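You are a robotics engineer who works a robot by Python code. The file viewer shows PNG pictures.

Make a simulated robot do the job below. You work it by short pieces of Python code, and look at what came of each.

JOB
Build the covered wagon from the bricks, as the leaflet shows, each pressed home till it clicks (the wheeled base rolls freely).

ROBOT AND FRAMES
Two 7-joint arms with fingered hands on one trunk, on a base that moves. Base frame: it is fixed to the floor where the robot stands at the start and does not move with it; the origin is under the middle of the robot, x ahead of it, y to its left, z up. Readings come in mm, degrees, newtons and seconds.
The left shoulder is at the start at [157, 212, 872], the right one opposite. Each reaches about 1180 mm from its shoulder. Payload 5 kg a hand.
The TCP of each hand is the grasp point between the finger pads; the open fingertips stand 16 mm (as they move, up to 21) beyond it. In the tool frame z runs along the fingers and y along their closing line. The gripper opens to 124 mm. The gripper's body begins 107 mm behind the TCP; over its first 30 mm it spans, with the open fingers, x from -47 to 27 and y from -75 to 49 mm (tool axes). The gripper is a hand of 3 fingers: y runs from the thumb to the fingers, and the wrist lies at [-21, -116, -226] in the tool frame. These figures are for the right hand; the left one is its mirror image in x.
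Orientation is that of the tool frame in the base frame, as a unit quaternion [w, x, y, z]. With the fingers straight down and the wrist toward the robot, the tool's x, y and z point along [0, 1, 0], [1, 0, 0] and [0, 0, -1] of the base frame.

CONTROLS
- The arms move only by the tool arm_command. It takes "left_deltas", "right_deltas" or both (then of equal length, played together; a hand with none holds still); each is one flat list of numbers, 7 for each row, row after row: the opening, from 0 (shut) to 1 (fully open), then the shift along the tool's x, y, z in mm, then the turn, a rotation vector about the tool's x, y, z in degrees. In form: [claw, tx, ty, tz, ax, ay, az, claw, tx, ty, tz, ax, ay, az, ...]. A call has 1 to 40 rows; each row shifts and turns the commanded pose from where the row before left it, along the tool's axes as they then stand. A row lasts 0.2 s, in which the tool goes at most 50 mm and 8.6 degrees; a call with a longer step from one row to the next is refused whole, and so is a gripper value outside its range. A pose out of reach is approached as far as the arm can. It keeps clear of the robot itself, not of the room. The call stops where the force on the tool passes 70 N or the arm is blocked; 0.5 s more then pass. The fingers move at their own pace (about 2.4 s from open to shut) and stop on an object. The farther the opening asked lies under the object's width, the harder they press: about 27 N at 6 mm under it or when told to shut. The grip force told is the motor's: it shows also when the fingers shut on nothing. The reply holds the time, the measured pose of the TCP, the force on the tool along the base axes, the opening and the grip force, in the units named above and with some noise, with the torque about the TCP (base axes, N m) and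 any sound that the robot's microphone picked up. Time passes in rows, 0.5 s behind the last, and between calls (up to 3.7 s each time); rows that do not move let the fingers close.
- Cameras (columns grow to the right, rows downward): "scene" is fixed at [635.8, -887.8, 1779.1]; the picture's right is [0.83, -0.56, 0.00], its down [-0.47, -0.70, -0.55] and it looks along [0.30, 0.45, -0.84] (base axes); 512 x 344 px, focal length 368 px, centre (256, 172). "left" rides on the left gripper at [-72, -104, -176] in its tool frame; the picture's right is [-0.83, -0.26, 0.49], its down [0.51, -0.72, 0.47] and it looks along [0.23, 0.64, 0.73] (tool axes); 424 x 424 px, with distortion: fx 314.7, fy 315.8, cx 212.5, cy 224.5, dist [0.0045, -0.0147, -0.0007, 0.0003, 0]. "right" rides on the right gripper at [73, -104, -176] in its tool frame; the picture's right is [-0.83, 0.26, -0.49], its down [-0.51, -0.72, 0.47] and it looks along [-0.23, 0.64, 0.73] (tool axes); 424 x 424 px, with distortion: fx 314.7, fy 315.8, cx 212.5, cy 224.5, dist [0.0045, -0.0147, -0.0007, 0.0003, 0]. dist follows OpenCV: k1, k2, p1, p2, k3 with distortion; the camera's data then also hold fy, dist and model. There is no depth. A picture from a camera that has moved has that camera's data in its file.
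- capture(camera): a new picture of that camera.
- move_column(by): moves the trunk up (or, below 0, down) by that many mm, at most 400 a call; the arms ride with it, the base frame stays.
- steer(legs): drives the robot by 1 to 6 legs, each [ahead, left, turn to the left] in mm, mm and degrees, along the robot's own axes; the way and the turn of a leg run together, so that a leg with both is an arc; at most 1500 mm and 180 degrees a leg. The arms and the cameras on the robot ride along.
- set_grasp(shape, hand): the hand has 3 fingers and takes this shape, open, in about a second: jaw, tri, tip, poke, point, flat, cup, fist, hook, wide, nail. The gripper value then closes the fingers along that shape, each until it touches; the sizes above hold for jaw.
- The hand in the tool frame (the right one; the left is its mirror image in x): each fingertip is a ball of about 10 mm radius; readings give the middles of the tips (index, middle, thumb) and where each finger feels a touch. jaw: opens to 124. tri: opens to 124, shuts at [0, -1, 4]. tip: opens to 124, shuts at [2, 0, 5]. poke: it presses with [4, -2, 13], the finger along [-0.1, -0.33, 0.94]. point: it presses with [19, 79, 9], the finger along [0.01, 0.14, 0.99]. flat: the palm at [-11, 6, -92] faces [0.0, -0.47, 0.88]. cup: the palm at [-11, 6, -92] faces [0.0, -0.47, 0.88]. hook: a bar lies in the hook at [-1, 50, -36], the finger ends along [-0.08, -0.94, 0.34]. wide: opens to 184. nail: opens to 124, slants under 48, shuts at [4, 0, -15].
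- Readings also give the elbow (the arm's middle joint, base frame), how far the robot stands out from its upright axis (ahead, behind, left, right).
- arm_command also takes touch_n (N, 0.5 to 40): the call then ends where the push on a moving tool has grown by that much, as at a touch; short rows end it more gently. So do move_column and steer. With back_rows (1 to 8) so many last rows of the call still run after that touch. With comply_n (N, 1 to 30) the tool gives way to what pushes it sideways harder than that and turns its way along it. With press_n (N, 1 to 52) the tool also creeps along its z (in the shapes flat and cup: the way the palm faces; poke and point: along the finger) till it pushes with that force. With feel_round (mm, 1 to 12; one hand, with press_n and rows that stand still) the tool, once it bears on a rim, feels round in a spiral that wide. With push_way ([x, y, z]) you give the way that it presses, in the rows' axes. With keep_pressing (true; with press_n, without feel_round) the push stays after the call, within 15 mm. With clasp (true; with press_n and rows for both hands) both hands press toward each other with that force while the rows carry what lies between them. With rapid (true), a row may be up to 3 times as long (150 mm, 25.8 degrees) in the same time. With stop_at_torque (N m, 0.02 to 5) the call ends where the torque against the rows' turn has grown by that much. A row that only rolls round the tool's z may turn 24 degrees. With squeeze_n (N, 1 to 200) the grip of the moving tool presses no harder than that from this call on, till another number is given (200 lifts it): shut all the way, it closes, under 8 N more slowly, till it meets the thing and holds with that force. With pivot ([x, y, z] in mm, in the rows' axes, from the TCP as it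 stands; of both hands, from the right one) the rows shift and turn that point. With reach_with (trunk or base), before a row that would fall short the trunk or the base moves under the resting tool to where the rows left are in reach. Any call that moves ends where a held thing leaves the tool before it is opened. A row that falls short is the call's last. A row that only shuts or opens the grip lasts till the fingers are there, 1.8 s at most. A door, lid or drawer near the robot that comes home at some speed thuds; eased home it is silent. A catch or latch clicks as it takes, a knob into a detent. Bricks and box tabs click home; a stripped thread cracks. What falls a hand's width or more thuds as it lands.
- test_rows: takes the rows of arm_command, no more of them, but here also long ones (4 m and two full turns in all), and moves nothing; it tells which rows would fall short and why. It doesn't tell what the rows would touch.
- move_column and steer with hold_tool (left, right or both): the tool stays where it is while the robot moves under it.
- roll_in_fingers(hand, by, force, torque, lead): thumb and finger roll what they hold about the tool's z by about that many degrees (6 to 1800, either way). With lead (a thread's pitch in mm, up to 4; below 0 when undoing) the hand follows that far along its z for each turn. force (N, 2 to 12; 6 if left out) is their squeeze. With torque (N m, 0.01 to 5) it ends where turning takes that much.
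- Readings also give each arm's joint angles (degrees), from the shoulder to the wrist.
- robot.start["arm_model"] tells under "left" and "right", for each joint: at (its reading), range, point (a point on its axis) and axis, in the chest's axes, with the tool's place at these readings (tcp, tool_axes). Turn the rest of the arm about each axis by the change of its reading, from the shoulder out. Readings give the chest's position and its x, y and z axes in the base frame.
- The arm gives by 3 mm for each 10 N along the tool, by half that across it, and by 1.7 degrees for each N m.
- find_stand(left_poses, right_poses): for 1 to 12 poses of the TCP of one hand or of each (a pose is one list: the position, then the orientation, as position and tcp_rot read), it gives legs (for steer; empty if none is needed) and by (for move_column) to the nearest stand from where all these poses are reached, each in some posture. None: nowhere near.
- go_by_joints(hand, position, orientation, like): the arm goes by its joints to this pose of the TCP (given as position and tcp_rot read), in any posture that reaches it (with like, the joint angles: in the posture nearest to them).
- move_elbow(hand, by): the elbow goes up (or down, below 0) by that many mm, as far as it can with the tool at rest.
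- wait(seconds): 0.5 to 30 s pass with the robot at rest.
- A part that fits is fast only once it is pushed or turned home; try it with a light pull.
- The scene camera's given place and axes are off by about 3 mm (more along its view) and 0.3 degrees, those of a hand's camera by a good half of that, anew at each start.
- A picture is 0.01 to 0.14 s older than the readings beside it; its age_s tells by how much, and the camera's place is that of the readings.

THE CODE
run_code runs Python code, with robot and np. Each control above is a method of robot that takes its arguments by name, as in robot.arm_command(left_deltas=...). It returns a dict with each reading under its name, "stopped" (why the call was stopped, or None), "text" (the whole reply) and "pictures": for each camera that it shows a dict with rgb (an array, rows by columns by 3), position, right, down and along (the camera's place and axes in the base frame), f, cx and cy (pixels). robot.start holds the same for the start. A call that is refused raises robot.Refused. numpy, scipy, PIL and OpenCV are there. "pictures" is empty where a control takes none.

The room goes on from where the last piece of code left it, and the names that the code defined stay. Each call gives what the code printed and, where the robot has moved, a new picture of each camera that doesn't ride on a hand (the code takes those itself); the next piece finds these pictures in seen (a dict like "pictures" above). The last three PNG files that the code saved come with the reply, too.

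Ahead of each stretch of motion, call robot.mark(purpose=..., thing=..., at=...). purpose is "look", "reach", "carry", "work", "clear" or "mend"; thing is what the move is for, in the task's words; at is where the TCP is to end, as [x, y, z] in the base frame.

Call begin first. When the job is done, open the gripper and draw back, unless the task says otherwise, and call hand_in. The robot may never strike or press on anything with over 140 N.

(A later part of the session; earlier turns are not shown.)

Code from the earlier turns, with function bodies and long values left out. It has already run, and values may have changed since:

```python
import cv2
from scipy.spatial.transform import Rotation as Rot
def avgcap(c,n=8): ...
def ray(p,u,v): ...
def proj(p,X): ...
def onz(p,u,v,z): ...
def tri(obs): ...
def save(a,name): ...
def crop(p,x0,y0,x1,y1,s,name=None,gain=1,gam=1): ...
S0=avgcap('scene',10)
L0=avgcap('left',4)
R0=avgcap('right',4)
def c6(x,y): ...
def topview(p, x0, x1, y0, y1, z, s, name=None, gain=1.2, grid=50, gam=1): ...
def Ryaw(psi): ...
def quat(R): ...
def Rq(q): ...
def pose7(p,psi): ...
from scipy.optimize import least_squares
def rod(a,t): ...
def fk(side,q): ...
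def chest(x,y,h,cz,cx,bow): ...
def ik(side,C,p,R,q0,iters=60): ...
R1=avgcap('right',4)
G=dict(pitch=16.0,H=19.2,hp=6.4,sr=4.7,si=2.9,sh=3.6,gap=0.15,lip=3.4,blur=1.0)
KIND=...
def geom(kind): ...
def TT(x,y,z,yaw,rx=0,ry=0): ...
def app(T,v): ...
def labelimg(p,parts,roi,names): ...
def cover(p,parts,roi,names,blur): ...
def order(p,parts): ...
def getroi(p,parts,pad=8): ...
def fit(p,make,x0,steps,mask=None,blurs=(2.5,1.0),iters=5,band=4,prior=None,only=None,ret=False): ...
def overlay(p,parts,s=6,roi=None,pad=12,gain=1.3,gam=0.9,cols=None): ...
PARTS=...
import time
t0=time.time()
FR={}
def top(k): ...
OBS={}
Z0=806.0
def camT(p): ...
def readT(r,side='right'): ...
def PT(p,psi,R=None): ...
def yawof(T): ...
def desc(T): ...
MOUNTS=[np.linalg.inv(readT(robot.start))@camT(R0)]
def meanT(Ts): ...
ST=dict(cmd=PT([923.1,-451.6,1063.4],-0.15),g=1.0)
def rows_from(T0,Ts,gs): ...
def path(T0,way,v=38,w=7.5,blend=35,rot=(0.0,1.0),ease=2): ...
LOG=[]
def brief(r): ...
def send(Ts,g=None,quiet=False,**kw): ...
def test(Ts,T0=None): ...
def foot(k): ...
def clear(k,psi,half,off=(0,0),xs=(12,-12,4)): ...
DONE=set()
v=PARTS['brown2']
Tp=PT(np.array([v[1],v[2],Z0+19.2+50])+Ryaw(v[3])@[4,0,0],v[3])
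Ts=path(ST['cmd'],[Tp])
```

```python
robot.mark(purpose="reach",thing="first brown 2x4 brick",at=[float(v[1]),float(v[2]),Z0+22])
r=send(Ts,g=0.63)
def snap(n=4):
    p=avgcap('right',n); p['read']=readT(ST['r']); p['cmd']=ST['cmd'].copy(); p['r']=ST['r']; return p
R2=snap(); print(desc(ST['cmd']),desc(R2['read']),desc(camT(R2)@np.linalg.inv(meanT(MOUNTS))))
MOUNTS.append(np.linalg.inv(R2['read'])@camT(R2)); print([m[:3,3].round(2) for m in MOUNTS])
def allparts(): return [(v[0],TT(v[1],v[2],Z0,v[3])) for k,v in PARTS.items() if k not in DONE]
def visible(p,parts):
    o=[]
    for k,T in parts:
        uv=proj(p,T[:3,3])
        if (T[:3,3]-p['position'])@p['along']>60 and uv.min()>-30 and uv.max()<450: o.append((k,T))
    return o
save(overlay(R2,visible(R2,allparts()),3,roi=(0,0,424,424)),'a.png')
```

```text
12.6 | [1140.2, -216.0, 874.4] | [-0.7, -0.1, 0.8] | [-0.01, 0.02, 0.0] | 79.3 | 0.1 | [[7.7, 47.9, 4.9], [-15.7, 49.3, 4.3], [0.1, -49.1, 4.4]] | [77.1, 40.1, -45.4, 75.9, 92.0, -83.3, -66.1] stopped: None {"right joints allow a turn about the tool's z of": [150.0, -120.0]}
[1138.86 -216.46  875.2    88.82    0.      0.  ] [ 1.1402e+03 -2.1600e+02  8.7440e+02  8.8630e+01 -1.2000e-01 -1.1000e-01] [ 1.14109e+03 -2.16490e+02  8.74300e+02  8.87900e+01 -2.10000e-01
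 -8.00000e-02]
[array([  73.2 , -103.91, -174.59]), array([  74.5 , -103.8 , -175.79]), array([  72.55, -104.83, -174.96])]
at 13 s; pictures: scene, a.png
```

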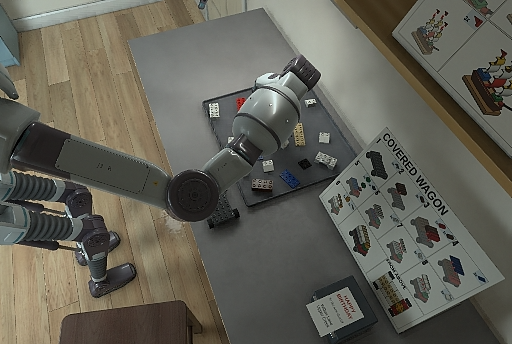

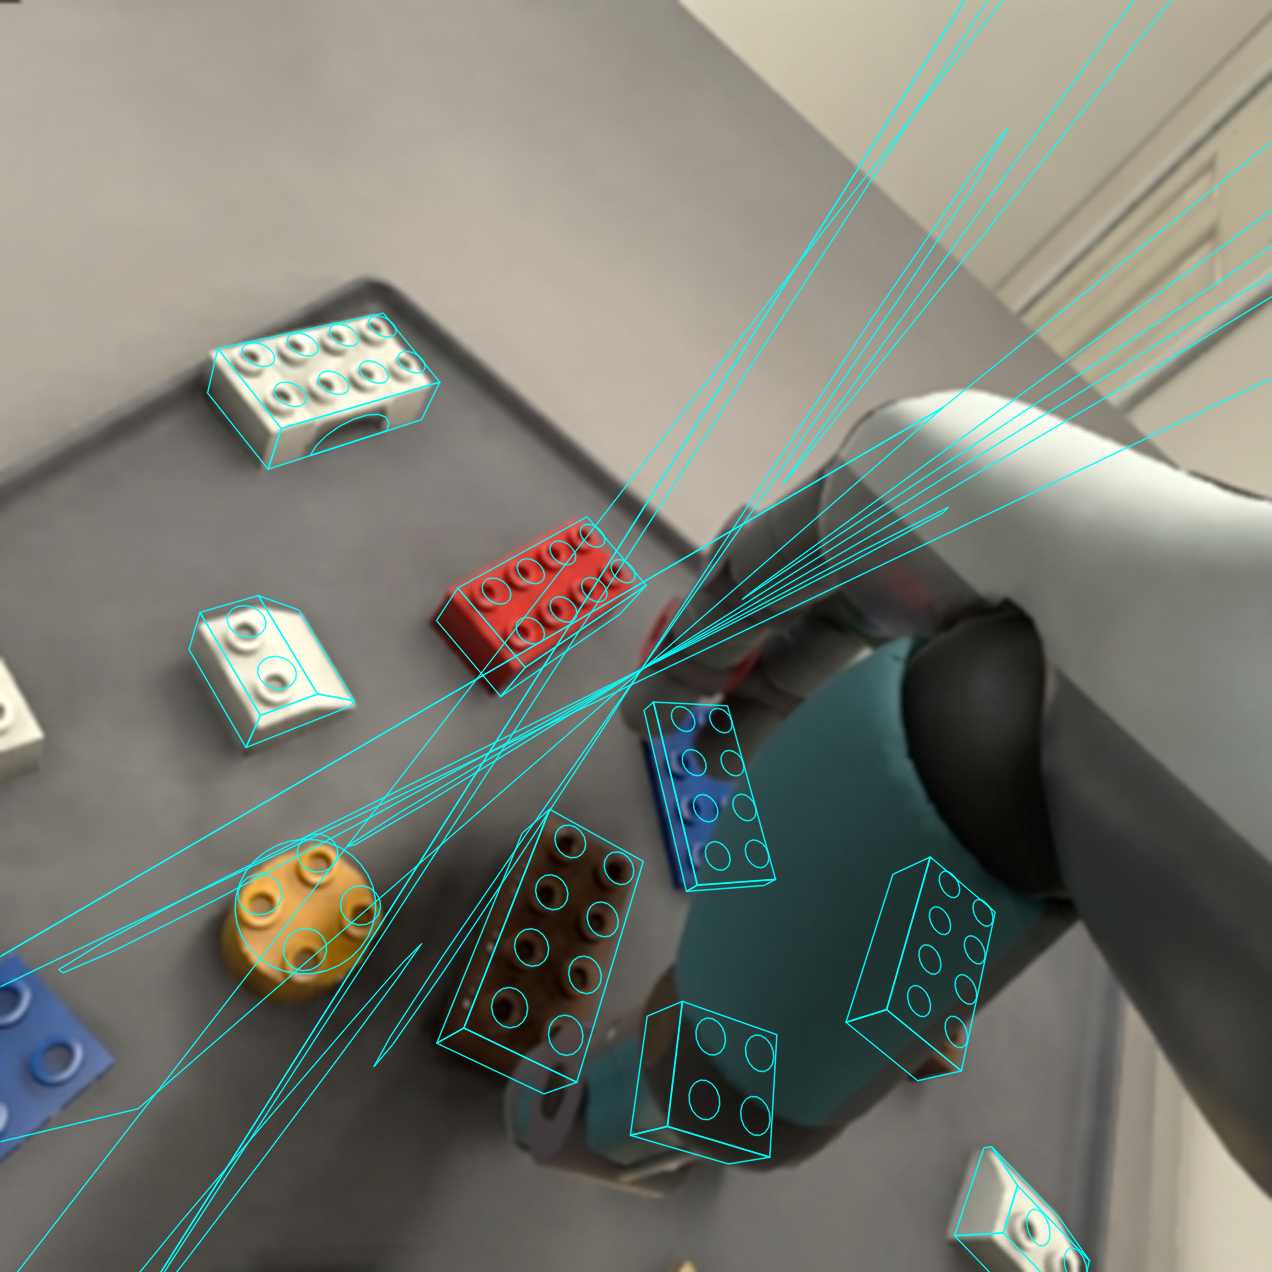

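```python
def visible(p,parts,m=0.72):
    o=[]
    for k,T in parts:
        d=T[:3,3]-p['position']; z=d@p['along']
        if z>60 and abs(d@p['right'])/z<m and abs(d@p['down'])/z<m: o.append((k,T))
    return o
def polymask(polys,s=3):
    m=np.ones((424,424),np.uint8)
    for q in polys: cv2.fillPoly(m,[np.round(np.array(q)/s).astype(np.int32)],0)
    return m>0
M78=polymask([[(1272,470),(960,370),(860,395),(740,490),(640,600),(610,720),(640,760),(700,770),(665,950),(600,1000),(520,1030),(490,1110),(520,1180),(680,1215),(800,1180),(1070,930),(1272,1230)]])
for k in ['brown2','red','yellow','s4','arch1']:
    v=PARTS[k]
    x,inf=fit(R2,lambda x:[(v[0],TT(x[0],x[1],Z0,x[2]))],v[1:],[.3,.3,.7],mask=M78)
    x2,inf2=fit(R2,lambda x:[(v[0],TT(*x))],[x[0],x[1],Z0,x[2]],[.3,.3,.3,.7],mask=M78,blurs=(1,),iters=8,ret=True)
    print(k,np.round(v[1:],1),x.round(1),inf['rms'],x2.round(1),inf2['sd']); OBS['R2',k]=x
    if k in('brown2','red','s4'): save(cv2.resize(inf2['pair']*(2.5 if k=='brown2' else 1.2),None,fx=8,fy=8,interpolation=cv2.INTER_CUBIC),k+'.png')
```

```text
brown2 [1142.9 -216.5   88.8] [1141.5 -218.2   87.8] 4.8 [1142.6 -216.7  802.7   87.9] [0.11 0.14 0.28 0.14]
red [1104.6 -109.4   64.6] [1102.1 -112.    65. ] 6.7 [1102.5 -109.7  803.3   64.9] [0.05 0.18 0.19 0.1 ]
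yellow [1080.7 -237.2  -25.5] [1082.2 -239.5  -25.9] 9.3 [1082.3 -238.9  804.4  -26. ] [0.04 0.1  0.25 0.2 ]
s4 [1044.9 -177.6   55.4] [1046.4 -180.6   55.3] 11.2 [1046.4 -180.6  805.9   55.4] [0.05 0.09 0.16 0.16]
arch1 [1009.8  -76.9   62.7] [1008.4  -79.9   62.9] 11.8 [1008.2  -79.2  805.3   62.9] [0.05 0.14 0.13 0.1 ]
at 13 s; pictures: brown2.png, red.png, s4.png
```

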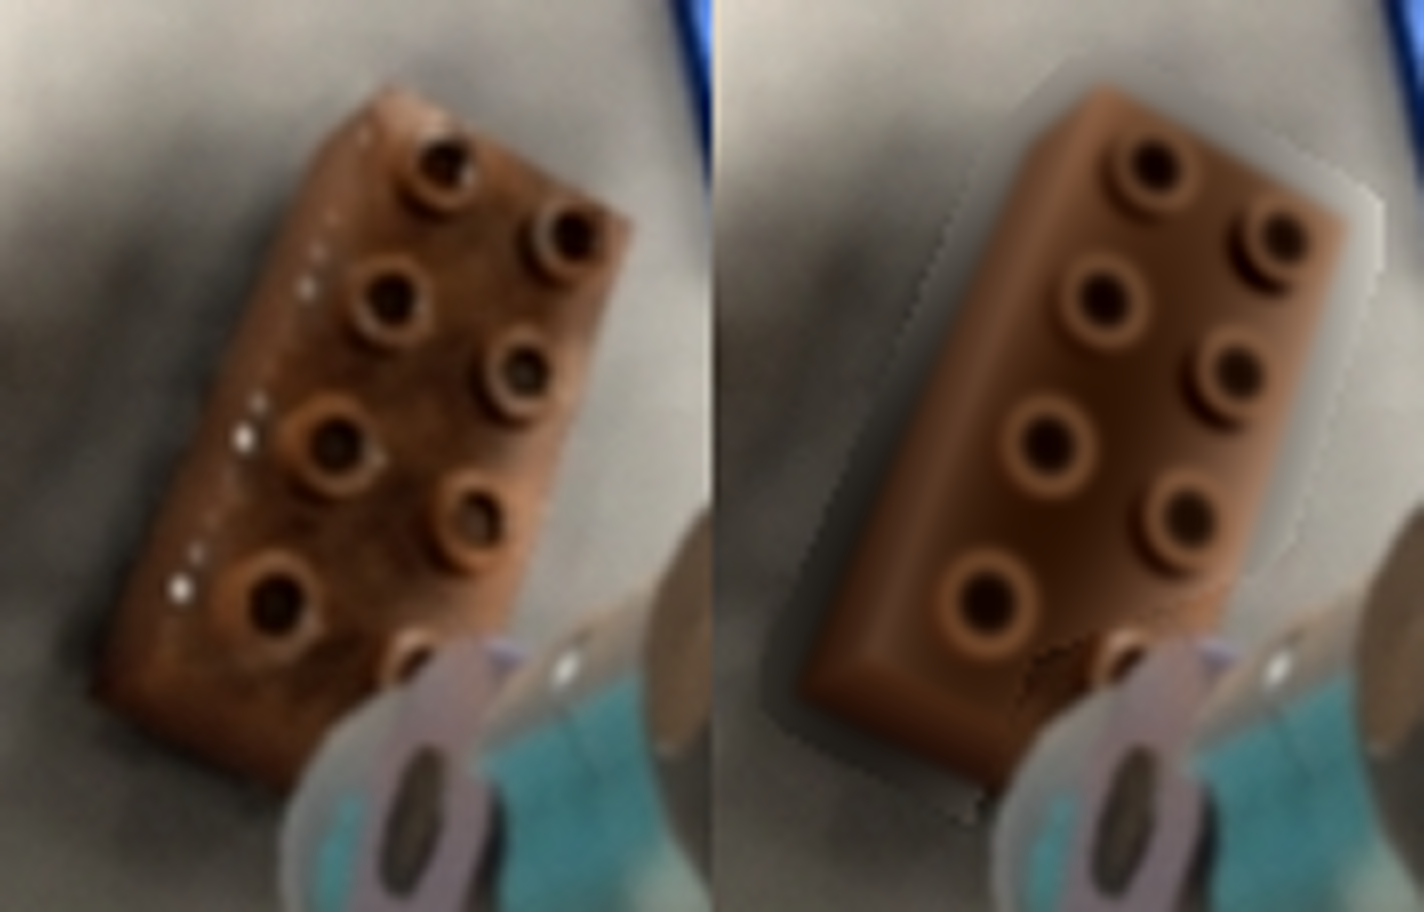

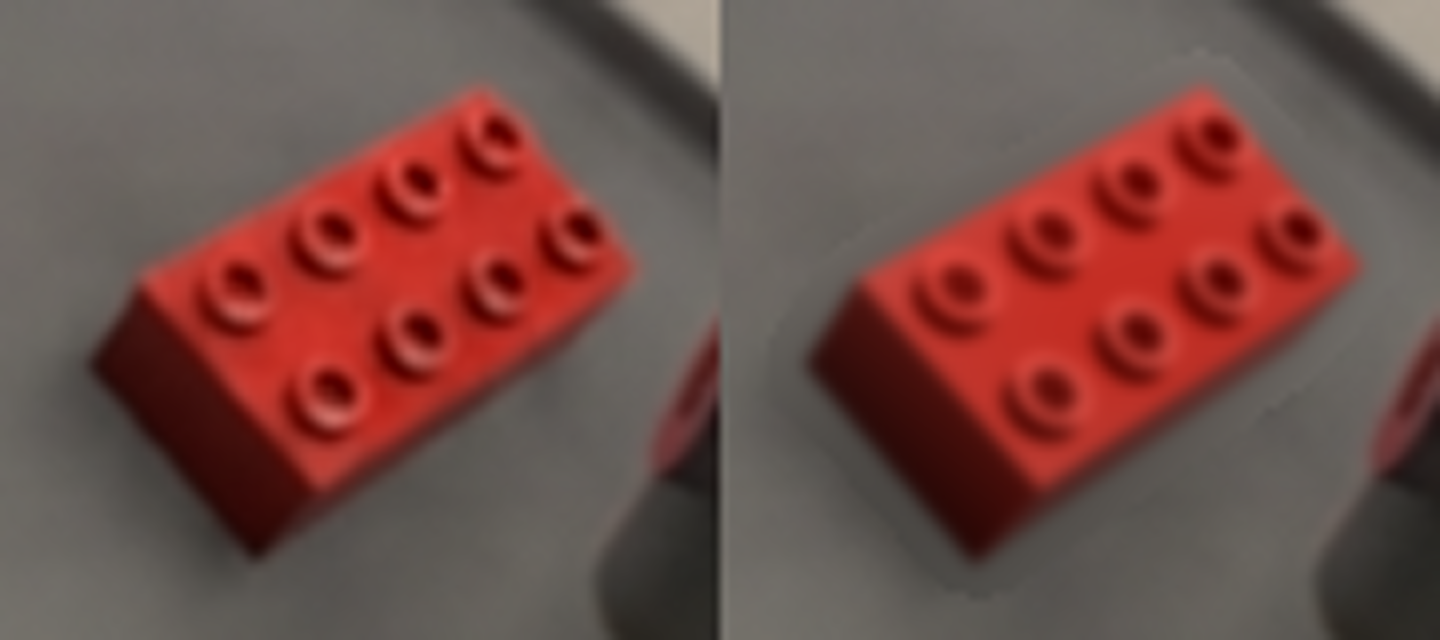

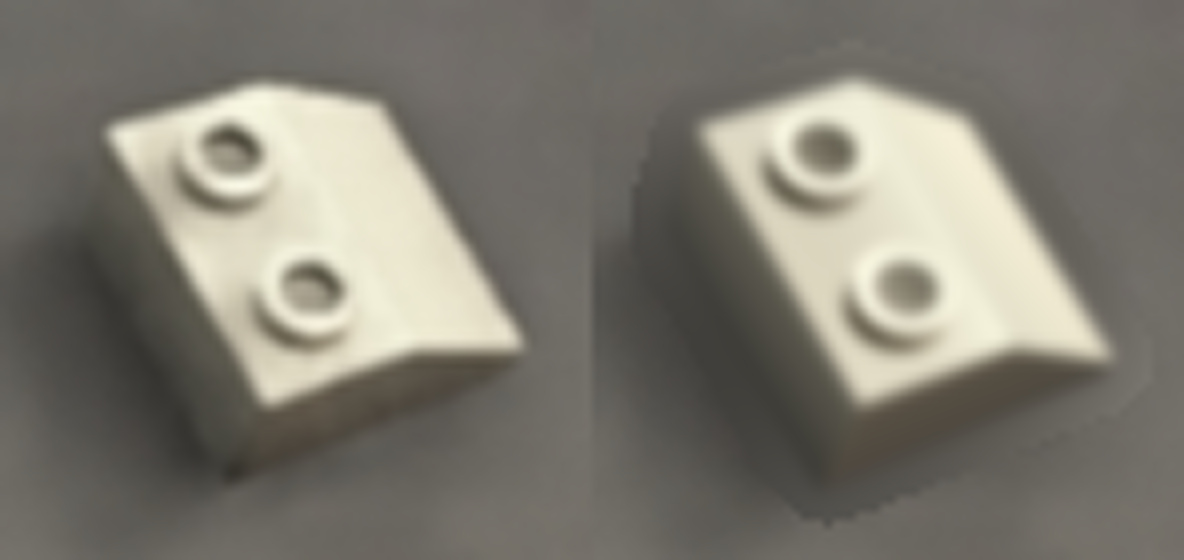

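```python
G0=dict(G)
for bl in(0.6,0.75,0.9,1.05):
    G['blur']=bl; o=[]
    for k in['red','s4','yellow']:
        v=PARTS[k]; x=OBS['R2',k]; x2,inf=fit(R2,lambda x:[(v[0],TT(*x))],[x[0],x[1],Z0-1,x[2]],[.3,.3,.3,.7],mask=M78,blurs=(1,),iters=5); o.append(inf['rms'])
    print(bl,o)
G['blur']=0.8
for nm,p,k,keys in [('R2',R2,'red',['sr','si','sh','gap','H']),('R2',R2,'brown2',['sr','si','sh','gap']),('R2',R2,'s4',['sr','si','sh','gap','lip']),('R2',R2,'arch1',['sr','si','sh','gap','H']),('R1',R1,'brown3',['sr','si','sh','gap','H']),('R1',R1,'blue2',['sr','si','sh','gap','hp']),('R1',R1,'tan',['sr','si','sh','gap','hp']),('R1',R1,'s5',['sh','gap','lip']),('R1',R1,'s6',['sh','gap','lip']),('R1',R1,'s3',['sh','gap','lip'])]:
    v=PARTS[k]; x=OBS[nm,k] if nm=='R2' else v[1:]
    def mk(x):
        G.update(dict(zip(keys,x[4:]))); return [(v[0],TT(*x[:4]))]
    x2,inf=fit(p,mk,[x[0],x[1],Z0,x[2]]+[G0[q] for q in keys],[.3,.3,.3,.7]+[.3]*len(keys),mask=M78 if nm=='R2' else None,blurs=(1.5,1,),iters=10)
    print(k,x2[:4].round(1),dict(zip(keys,x2[4:].round(2).tolist())),inf['rms']); G.update(G0); G['blur']=0.8
```

```text
0.6 [6.8, 13.1, 9.6]
0.75 [6.6, 12.4, 9.3]
0.9 [6.6, 11.3, 9.3]
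1.05 [6.7, 11.8, 9.3]
red [1102.7 -108.2  800.8   64.8] {'sr': 4.84, 'si': 2.52, 'sh': 4.69, 'gap': 0.17, 'H': 19.54} 5.9
brown2 [1142.  -217.5  802.3   87.9] {'sr': 4.5, 'si': 3.02, 'sh': 6.02, 'gap': 0.47} 4.6
s4 [1046.3 -180.9  805.9   55.1] {'sr': 4.8, 'si': 2.93, 'sh': 4.1, 'gap': 0.23, 'lip': 6.73} 5.8
arch1 [1007.7  -77.1  804.1   62.8] {'sr': 4.86, 'si': 2.64, 'sh': 4.09, 'gap': -0.03, 'H': 18.26} 10.5
brown3 [ 975.3 -419.6  795.3  -39.9] {'sr': 4.86, 'si': 2.95, 'sh': 8.32, 'gap': 0.39, 'H': 31.3} 6.3
blue2 [1034.2 -300.8  803.3   68.5] {'sr': 5.35, 'si': 2.79, 'sh': 6.64, 'gap': 0.43, 'hp': 8.3} 4.8
tan [1190.1 -320.6  812.3   59.1] {'sr': 4.68, 'si': 1.34, 'sh': 4.49, 'gap': 0.57, 'hp': 4.9} 5.9
s5 [1030.5 -371.9  806.1 -112.8] {'sh': 5.67, 'gap': 0.19, 'lip': 7.69} 5.2
s6 [ 962.7 -340.6  803.9  143.1] {'sh': 6.05, 'gap': -0.01, 'lip': 7.38} 5.3
s3 [1130.5 -318.7  801.6  -71.4] {'sh': 4.41, 'gap': 0.41, 'lip': 6.89} 5.6
at 13 s; pictures: none, as the robot has not moved
```

```python
G.update(sh=4.5,sr=4.75,si=2.8,gap=0.25,lip=6.7,blur=0.85,H=19.2,hp=6.4)
PICS={'R0':R0,'R1':R1,'R2':R2,'L0':L0}; BO=[]
def observe(nm,keys,mask=None):
    p=PICS[nm]
    for k in keys:
        v=PARTS[k]; st=[.3,.3,.7] if nm not in('R0','L0') else [.6,.6,1.5]
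        x,inf=fit(p,lambda x:[(v[0],TT(x[0],x[1],Z0,x[2]))],v[1:],st,mask=mask,blurs=(3,1.7,1))
        X=np.array([x[0],x[1],Z0+top(v[0])]); BO.append((nm,k,proj(p,X),x[2]))
observe('R0',list(PARTS)); observe('R1',[k for k in PARTS if k not in('arch1','red','arch2','s4','blue1')]); observe('R2',['brown2','red','yellow','s4','arch1'],M78)
observe('L0',['brown1','brown2','red','blue1','green','arch1','s1'])
def withT(p,T):
    q=dict(p); q['position']=T[:3,3]; q['right'],q['down'],q['along']=T[:3,0],T[:3,1],T[:3,2]; return q
def D6(x):
    T=np.eye(4); T[:3,:3]=Rot.from_rotvec(np.radians(x[3:6])).as_matrix(); T[:3,3]=x[:3]; return T
def bundle(verbose=True):
    nms=sorted({o[0] for o in BO}); ks=sorted({o[1] for o in BO}); CT={n:camT(PICS[n]) for n in nms}
    def un(x): return x[:6],x[6:12],x[12],x[13:13+6*len(nms)].reshape(-1,6),x[13+6*len(nms):].reshape(-1,2)
    def res(x):
        m,ml,z,e,xy=un(x); Q={n:withT(PICS[n],CT[n]@D6(e[i])@D6(ml if n[0]=='L' else m)) for i,n in enumerate(nms)}
        r=[(proj(Q[n],[*xy[ks.index(k)],z+top(PARTS[k][0])])-uv)/0.3 for n,k,uv,_ in BO]
        return np.r_[np.ravel(r),m/[2,2,2,.2,.2,.2],ml/[2,2,2,.2,.2,.2],(e/[.35,.35,.35,.05,.05,.05]).ravel()]
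    x0=np.r_[np.zeros(12),Z0,np.zeros(6*len(nms)),np.ravel([PARTS[k][1:3] for k in ks])]
    s=least_squares(res,x0,loss='soft_l1'); m,ml,z,e,xy=un(s.x); sd=np.sqrt(np.diag(np.linalg.inv(s.jac.T@s.jac)))
    if verbose: print('mount',m.round(2),sd[:6].round(2),'left',ml.round(2),'z',z.round(2),sd[12].round(2),'\n',dict(zip(nms,e.round(2).tolist())),'rms px',0.3*np.sqrt(np.mean(s.fun[:2*len(BO)]**2)))
    return m,z,dict(zip(ks,xy)),dict(zip(nms,e))
m,z,xy,e=bundle(); print({k:v.round(1).tolist() for k,v in xy.items()})
print('mount in tool',(meanT(MOUNTS)@D6(m))[:3,3])
```

```text
mount [ 0.56 -0.56 -0.27 -0.07  0.16 -0.05] [1.32 1.31 1.51 0.1  0.13 0.11] left [ 1.05 -0.08  0.41 -0.25  0.13  0.05] z 804.25 2.13 
 {'L0': [0.03, -0.0, 0.01, -0.01, 0.01, 0.0], 'R0': [0.02, -0.01, 0.01, -0.01, 0.01, -0.01], 'R1': [0.02, -0.03, -0.09, 0.02, -0.0, 0.01], 'R2': [-0.02, 0.02, 0.06, -0.01, -0.0, -0.0]} rms px 1.0579170357831404
{'arch1': [1009.0, -77.5], 'arch2': [982.1, -244.6], 'arch3': [1199.8, -459.0], 'black': [1139.2, -428.6], 'blue1': [1180.3, -140.8], 'blue2': [1035.9, -302.2], 'blue3': [1064.2, -446.6], 'brown1': [1273.9, -163.7], 'brown2': [1143.1, -217.0], 'brown3': [977.3, -421.6], 'green': [1199.9, -232.3], 'red': [1103.5, -109.9], 's1': [1319.4, -229.3], 's2': [1254.9, -384.8], 's3': [1129.5, -320.8], 's4': [1047.2, -179.0], 's5': [1032.8, -373.3], 's6': [963.7, -341.9], 'tan': [1197.1, -321.3], 'yellow': [1083.3, -238.4]}
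mount in tool [  73.29944675 -103.79731602 -175.85327293]
at 13 s; pictures: none, as the robot has not moved
```

```python
Z0=float(z); MC=m.copy()
for k in xy: PARTS[k][1:3]=list(xy[k])
def corr(p):
    q=withT(p,camT(p)@D6(MC)); q['raw']=p; return q
def MT(): return meanT(MOUNTS)@D6(MC)
def toolT(pc): return camT(pc)@np.linalg.inv(MT())
def look(n=4):
    p=snap(n); MOUNTS.append(np.linalg.inv(p['read'])@camT(p)); return corr(p)
c=corr(R2); v=PARTS['brown2']
x,inf=fit(c,lambda x:[(v[0],TT(x[0],x[1],Z0,x[2]))],v[1:],[.3,.3,.7],mask=M78); print(x,inf['rms'],desc(toolT(c)))
ST['cmd']=toolT(c)
Tg=PT(np.array([x[0],x[1],Z0+19.2-3+4.6])+Ryaw(x[2])@[4,0,0],x[2]); print(desc(Tg))
r=send(path(ST['cmd'],[Tg],v=16,ease=1))
R3=look(); print(desc(toolT(R3)),desc(R3['read']))
save(overlay(R3,[('b24',TT(x[0],x[1],Z0,x[2]))],6,pad=40,gain=1.8),'a.png')
```

```text
[1143.06213578 -216.94753675   87.83422345] 4.6 [ 1.14079e+03 -2.16330e+02  8.74330e+02  8.87300e+01 -1.80000e-01
 -9.00000e-02]
[1139.06 -216.8   825.05   87.83    0.      0.  ]
14.0 | [1140.0, -215.7, 826.3] | [0.8, 1.2, 0.6] | [-0.01, 0.0, 0.0] | 79.3 | 0.0 | [[7.7, 47.9, 4.9], [-15.7, 49.3, 4.3], [0.1, -49.1, 4.4]] | [74.8, 39.4, -46.7, 73.7, 91.3, -80.1, -68.7] stopped: None {"right joints allow a turn about the tool's z of": [160.0, -110.0]}
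[ 1.13922e+03 -2.15990e+02  8.26870e+02  8.81400e+01 -2.00000e-02
 -1.40000e-01] [ 1.140e+03 -2.157e+02  8.263e+02  8.817e+01  1.100e-01 -0.000e+00]
at 14 s; pictures: scene, a.png
```

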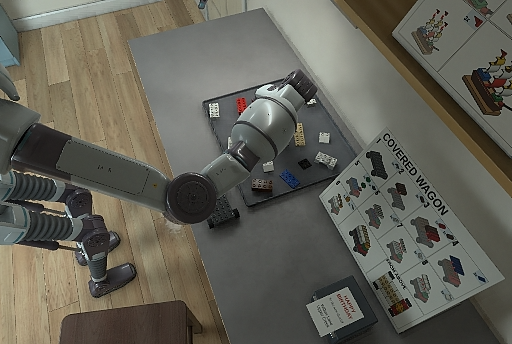

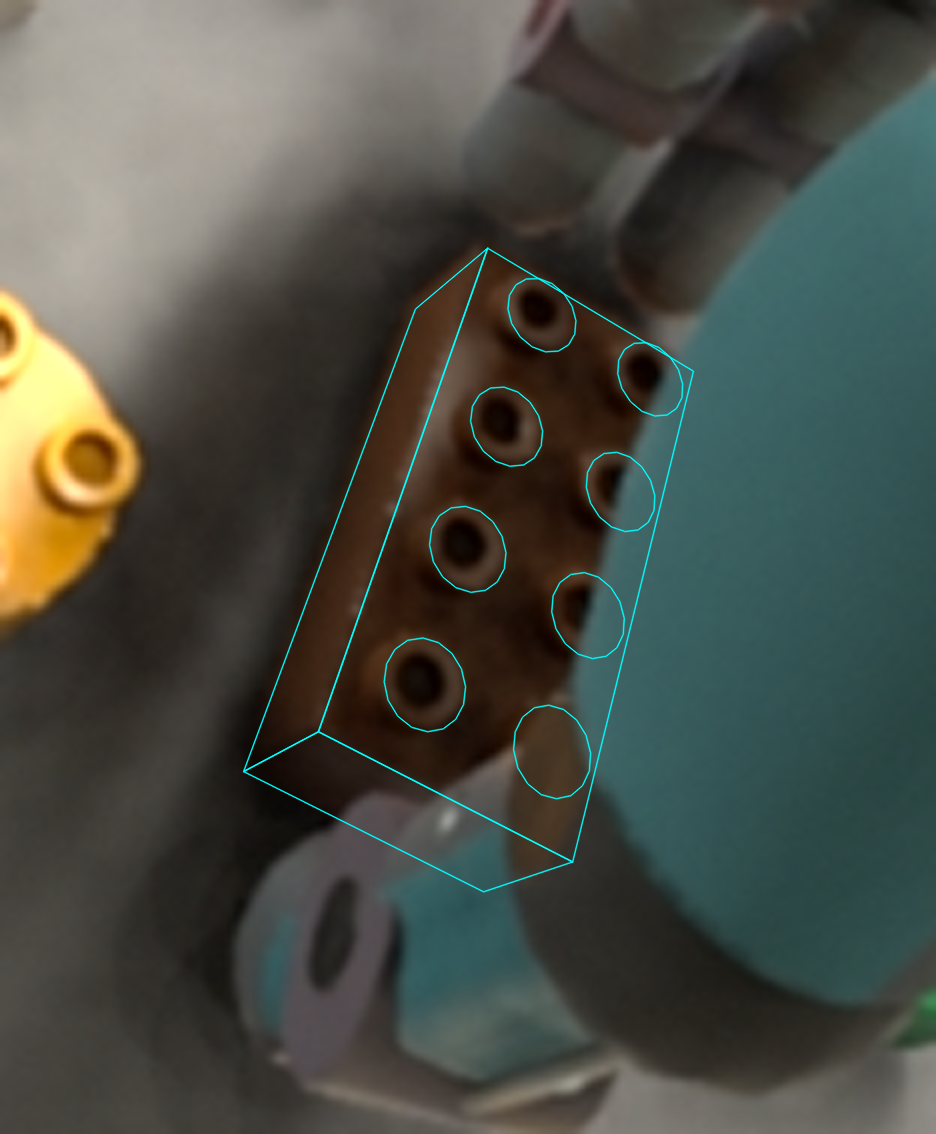

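```python
def shift(T,d):
    T=T.copy(); T[:3,3]+=d; return T
def balls(a,p,roi,s,tips=None,T=None):
    T=toolT(p) if T is None else T
    for b in (tips or p['r']['right_fingertips']):
        X=app(T,b); d=X-p['position']; L=np.linalg.norm(d); d/=L; e1=np.cross(d,[0,0,1.]); e1/=np.linalg.norm(e1); e2=np.cross(d,e1)
        t=np.linspace(0,2*np.pi,40); V=X+10*(np.cos(t)[:,None]*e1+np.sin(t)[:,None]*e2)
        cv2.polylines(a,[np.round((((proj(p,V)-roi[:2])+.5)*s-.5)*16).astype(np.int32)],True,(255,255,0),1,cv2.LINE_AA,4)
    return a
roi=(140,200,300,400)
save(balls(overlay(R3,[],6,roi=roi,gain=2),R3,roi,6),'a.png')
Tn=shift(ST['cmd'],[0,0,-1.5])
r=send([Tn,Tn,Tn],g=[0.58,0.42,0.42])
R4=look(); print(desc(toolT(R4)),desc(R4['read'])); print(r['text'])
save(balls(overlay(R4,[('b24',TT(x[0],x[1],Z0,x[2]))],6,roi=roi,gain=2),R4,roi,6),'b.png')
```

```text
15.4 | [1138.6, -216.3, 825.7] | [-0.3, 2.0, 4.8] | [0.28, 0.0, 0.02] | 52.4 | 21.3 | [[8.8, 34.9, 6.0], [-14.9, 35.7, 4.9], [0.1, -37.7, 3.4]] | [74.7, 39.5, -46.5, 73.8, 91.4, -80.0, -68.8] stopped: None {'left_mean force': [-0.13, -0.01, 0.14], 'right_mean force': [-0.08, 1.14, 4.22], "right joints allow a turn about the tool's z of": [160.0, -110.0]}
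[ 1.13963e+03 -2.16200e+02  8.27010e+02  8.82300e+01 -2.50000e-01
 -1.60000e-01] [ 1.1386e+03 -2.1630e+02  8.2570e+02  8.8050e+01 -2.3000e-01 -1.1000e-01]
clock: 15.4
left_position: [1186.0, 133.6, 1071.2]
left_tcp_rot: [-0.001, 0.708, 0.706, -0.001]
left_contact_force: [-0.2, -0.1, 0.7]
left_mean force: [-0.13, -0.01, 0.14]
left_ft_torque: [0.01, -0.03, 0.0]
left_grip_width: 123.9
left_finger_force: 0.0
left_shape: jaw
left_fingertips: [[-8.8, 70.9, 4.4], [16.6, 71.1, 5.2], [0.3, -72.4, 2.2]]
left_joint angles: [100.5, 36.5, -66.6, 98.9, 49.5, -85.5, 55.4]
left_elbow: [816.3, 504.2, 1181.0]
right_position: [1138.6, -216.3, 825.7]
right_tcp_rot: [0.001, 0.017, 1.0, 0.002]
right_contact_force: [-0.3, 2.0, 4.8]
right_mean force: [-0.08, 1.14, 4.22]
right_ft_torque: [0.28, 0.0, 0.02]
right_grip_width: 52.4
right_finger_force: 21.3
right_shape: jaw
right_fingertips: [[8.8, 34.9, 6.0], [-14.9, 35.7, 4.9], [0.1, -37.7, 3.4]]
right_joint angles: [74.7, 39.5, -46.5, 73.8, 91.4, -80.0, -68.8]
right_elbow: [732.1, -464.2, 1035.3]
right joints allow a turn about the tool's z of: [160.0, -110.0]
trunk travel left (down, up): [-459.0, 105.0]
robot x, y, heading: [354.3, 29.0, -0.2]
stands out: [923.0, 260.0, 562.0, 589.0]
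chest position: [404.7, 32.3, 1274.2]
chest axes: [[0.9076, -0.0012, -0.4198], [0.0012, 1.0, -0.0002], [0.4198, -0.0004, 0.9076]]
at 15 s; pictures: scene, a.png, b.png
```

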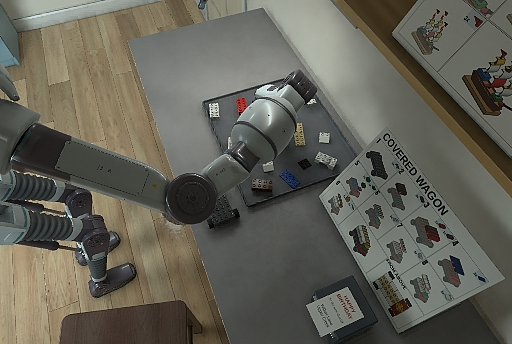

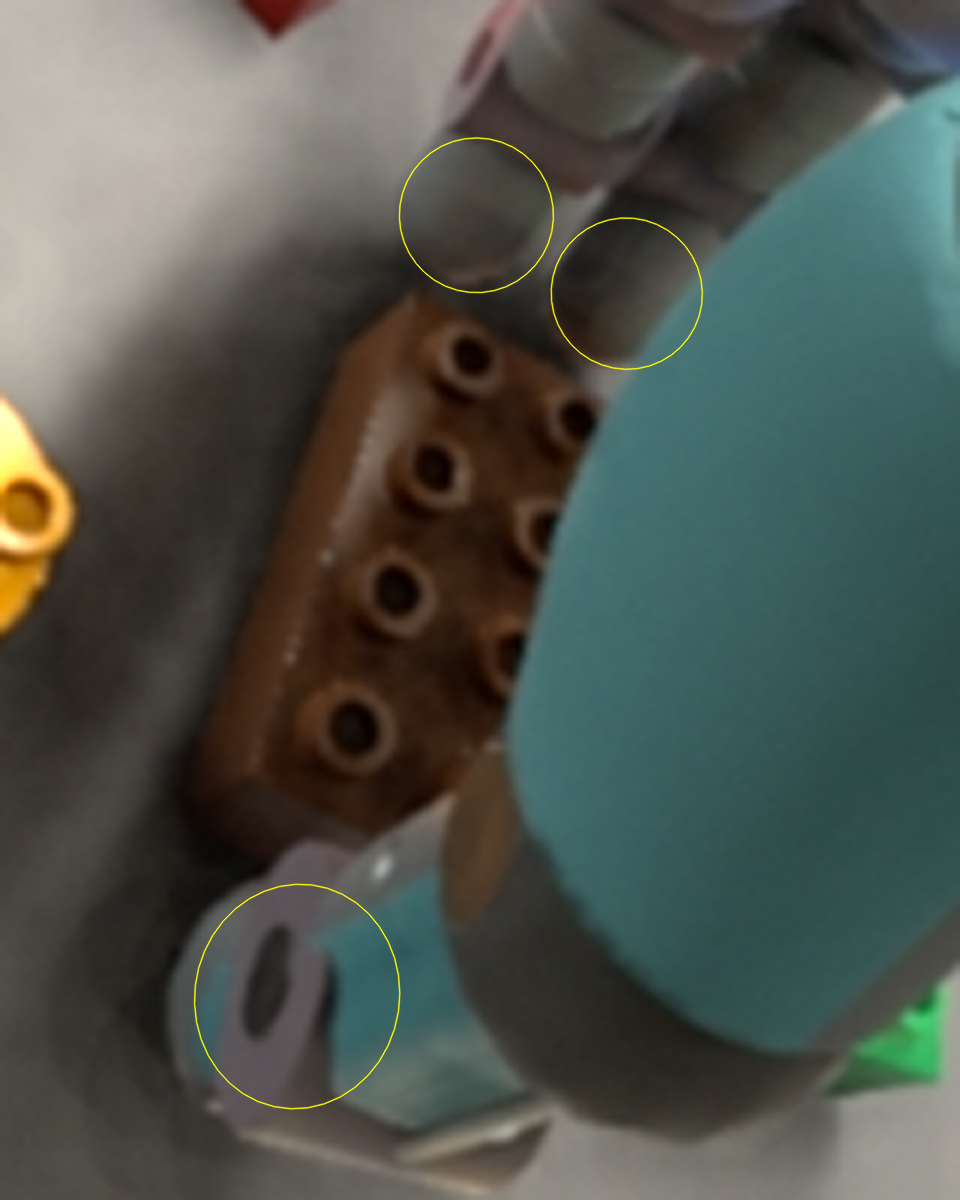

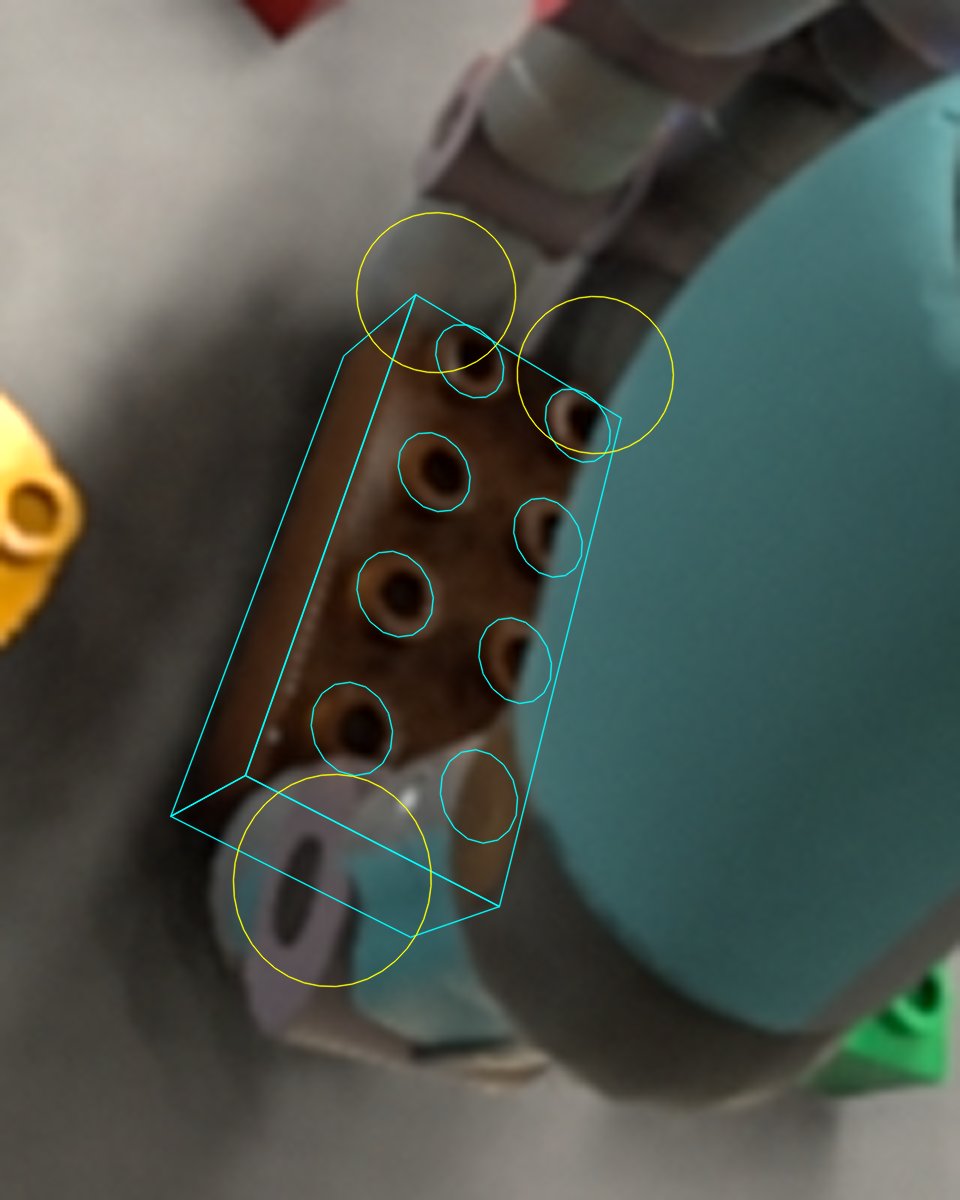

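```python
R4b=corr(avgcap('right',12))
a=crop(R3,190,205,270,290,10,gain=2.5,gam=0.8); b=crop(R4b,190,205,270,290,10,gain=2.5,gam=0.8); save(np.hstack([a,b]),'a.png')
a=crop(R3,150,310,250,400,8,gain=2.5,gam=0.8); b=crop(R4b,150,310,250,400,8,gain=2.5,gam=0.8); save(np.hstack([a,b]),'b.png')
crop(avgcap('scene',6),220,60,340,160,10,'c.png',1.5,0.8)
```

```text
at 15 s; pictures: a.png, b.png, c.png
```

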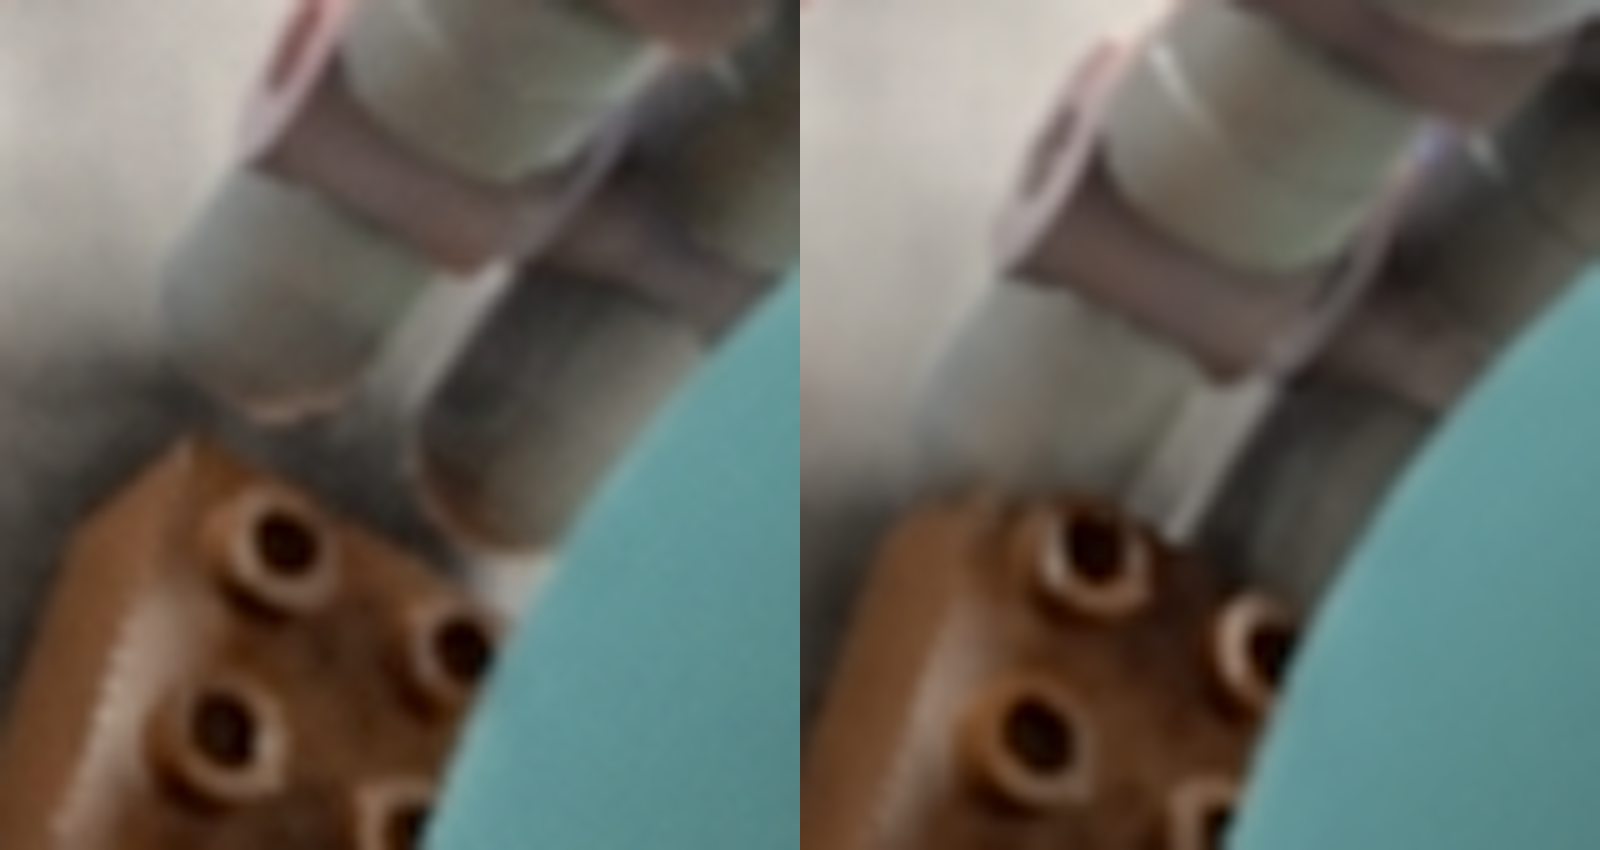

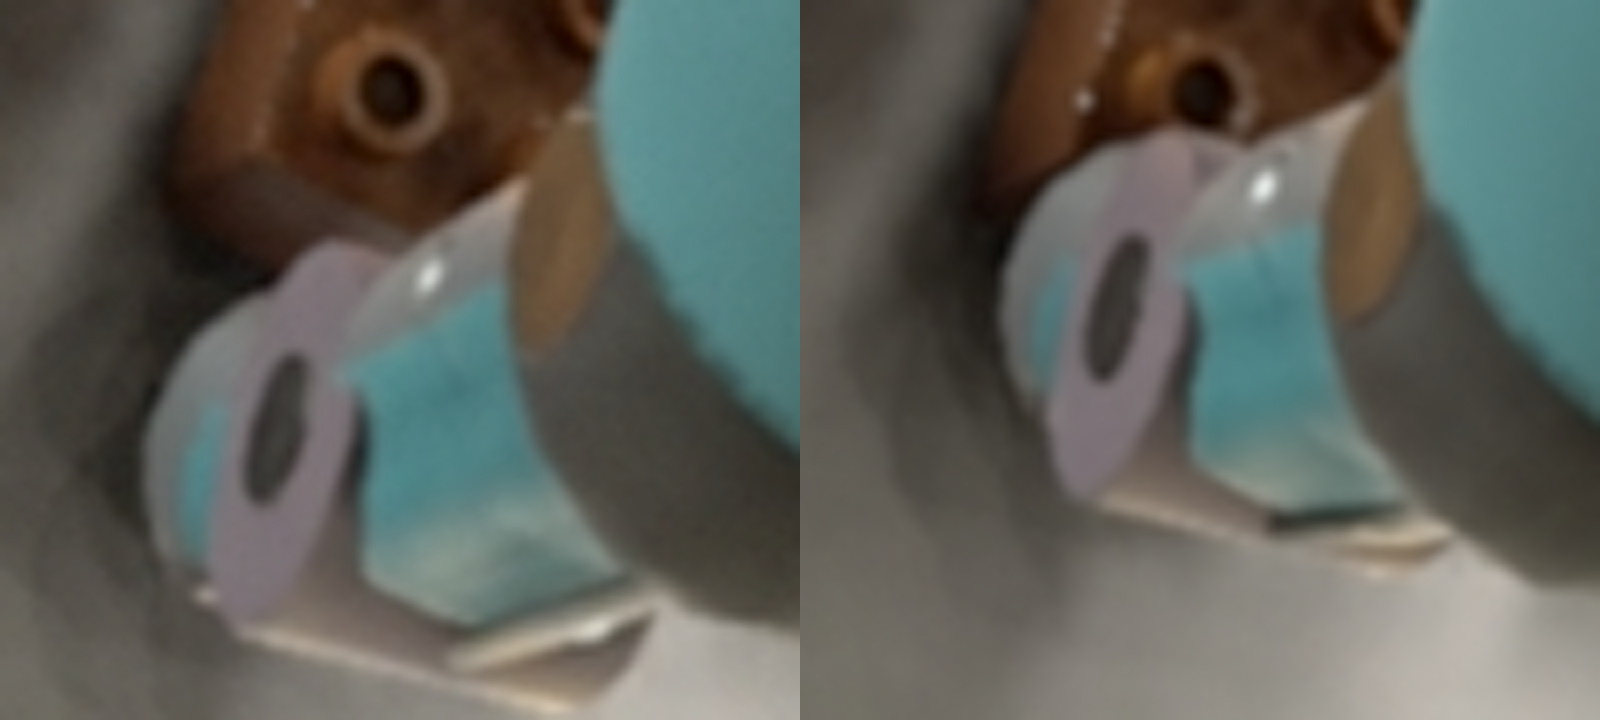

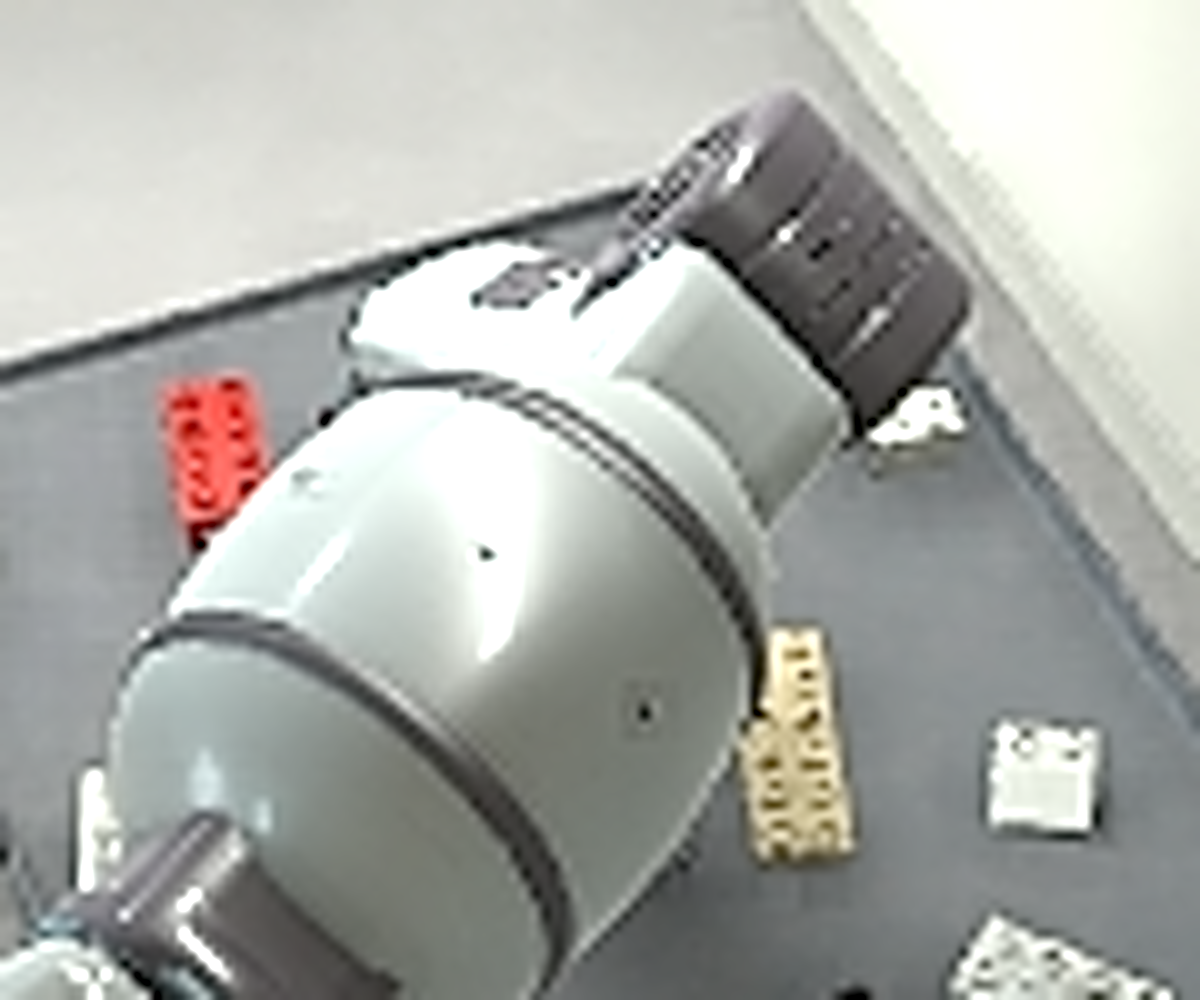

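```python
robot.mark(purpose="carry",thing="first brown 2x4 brick",at=[845,-368,860])
r=send(path(ST['cmd'],[shift(ST['cmd'],[0,0,14])],v=6,ease=1))
R5=look(8); print(desc(toolT(R5)),desc(R5['read']))
save(np.hstack([crop(R4b,*roi,5,gain=2.2,gam=0.85),crop(R5,*roi,5,gain=2.2,gam=0.85)]),'a.png')
```

```text
16.7 | [1139.7, -218.1, 838.9] | [-0.2, 0.3, -0.9] | [0.01, 0.0, 0.0] | 52.2 | 0.6 | [[7.7, 33.8, 5.0], [-16.0, 35.1, 4.7], [-0.5, -40.8, 4.5]] | [75.5, 39.6, -46.4, 74.2, 91.3, -81.1, -67.8] stopped: None {'right_touch': [[8.1, 29.3, 4.7], [-16.1, 29.8, 5.2], [0.1, -33.6, 3.5]], "right joints allow a turn about the tool's z of": [220.0, -110.0]}
[ 1.13992e+03 -2.16550e+02  8.40010e+02  8.81100e+01  2.00000e-01
  8.00000e-02] [ 1.1397e+03 -2.1810e+02  8.3890e+02  8.8050e+01  3.5000e-01  1.1000e-01]
at 17 s; pictures: scene, a.png
```

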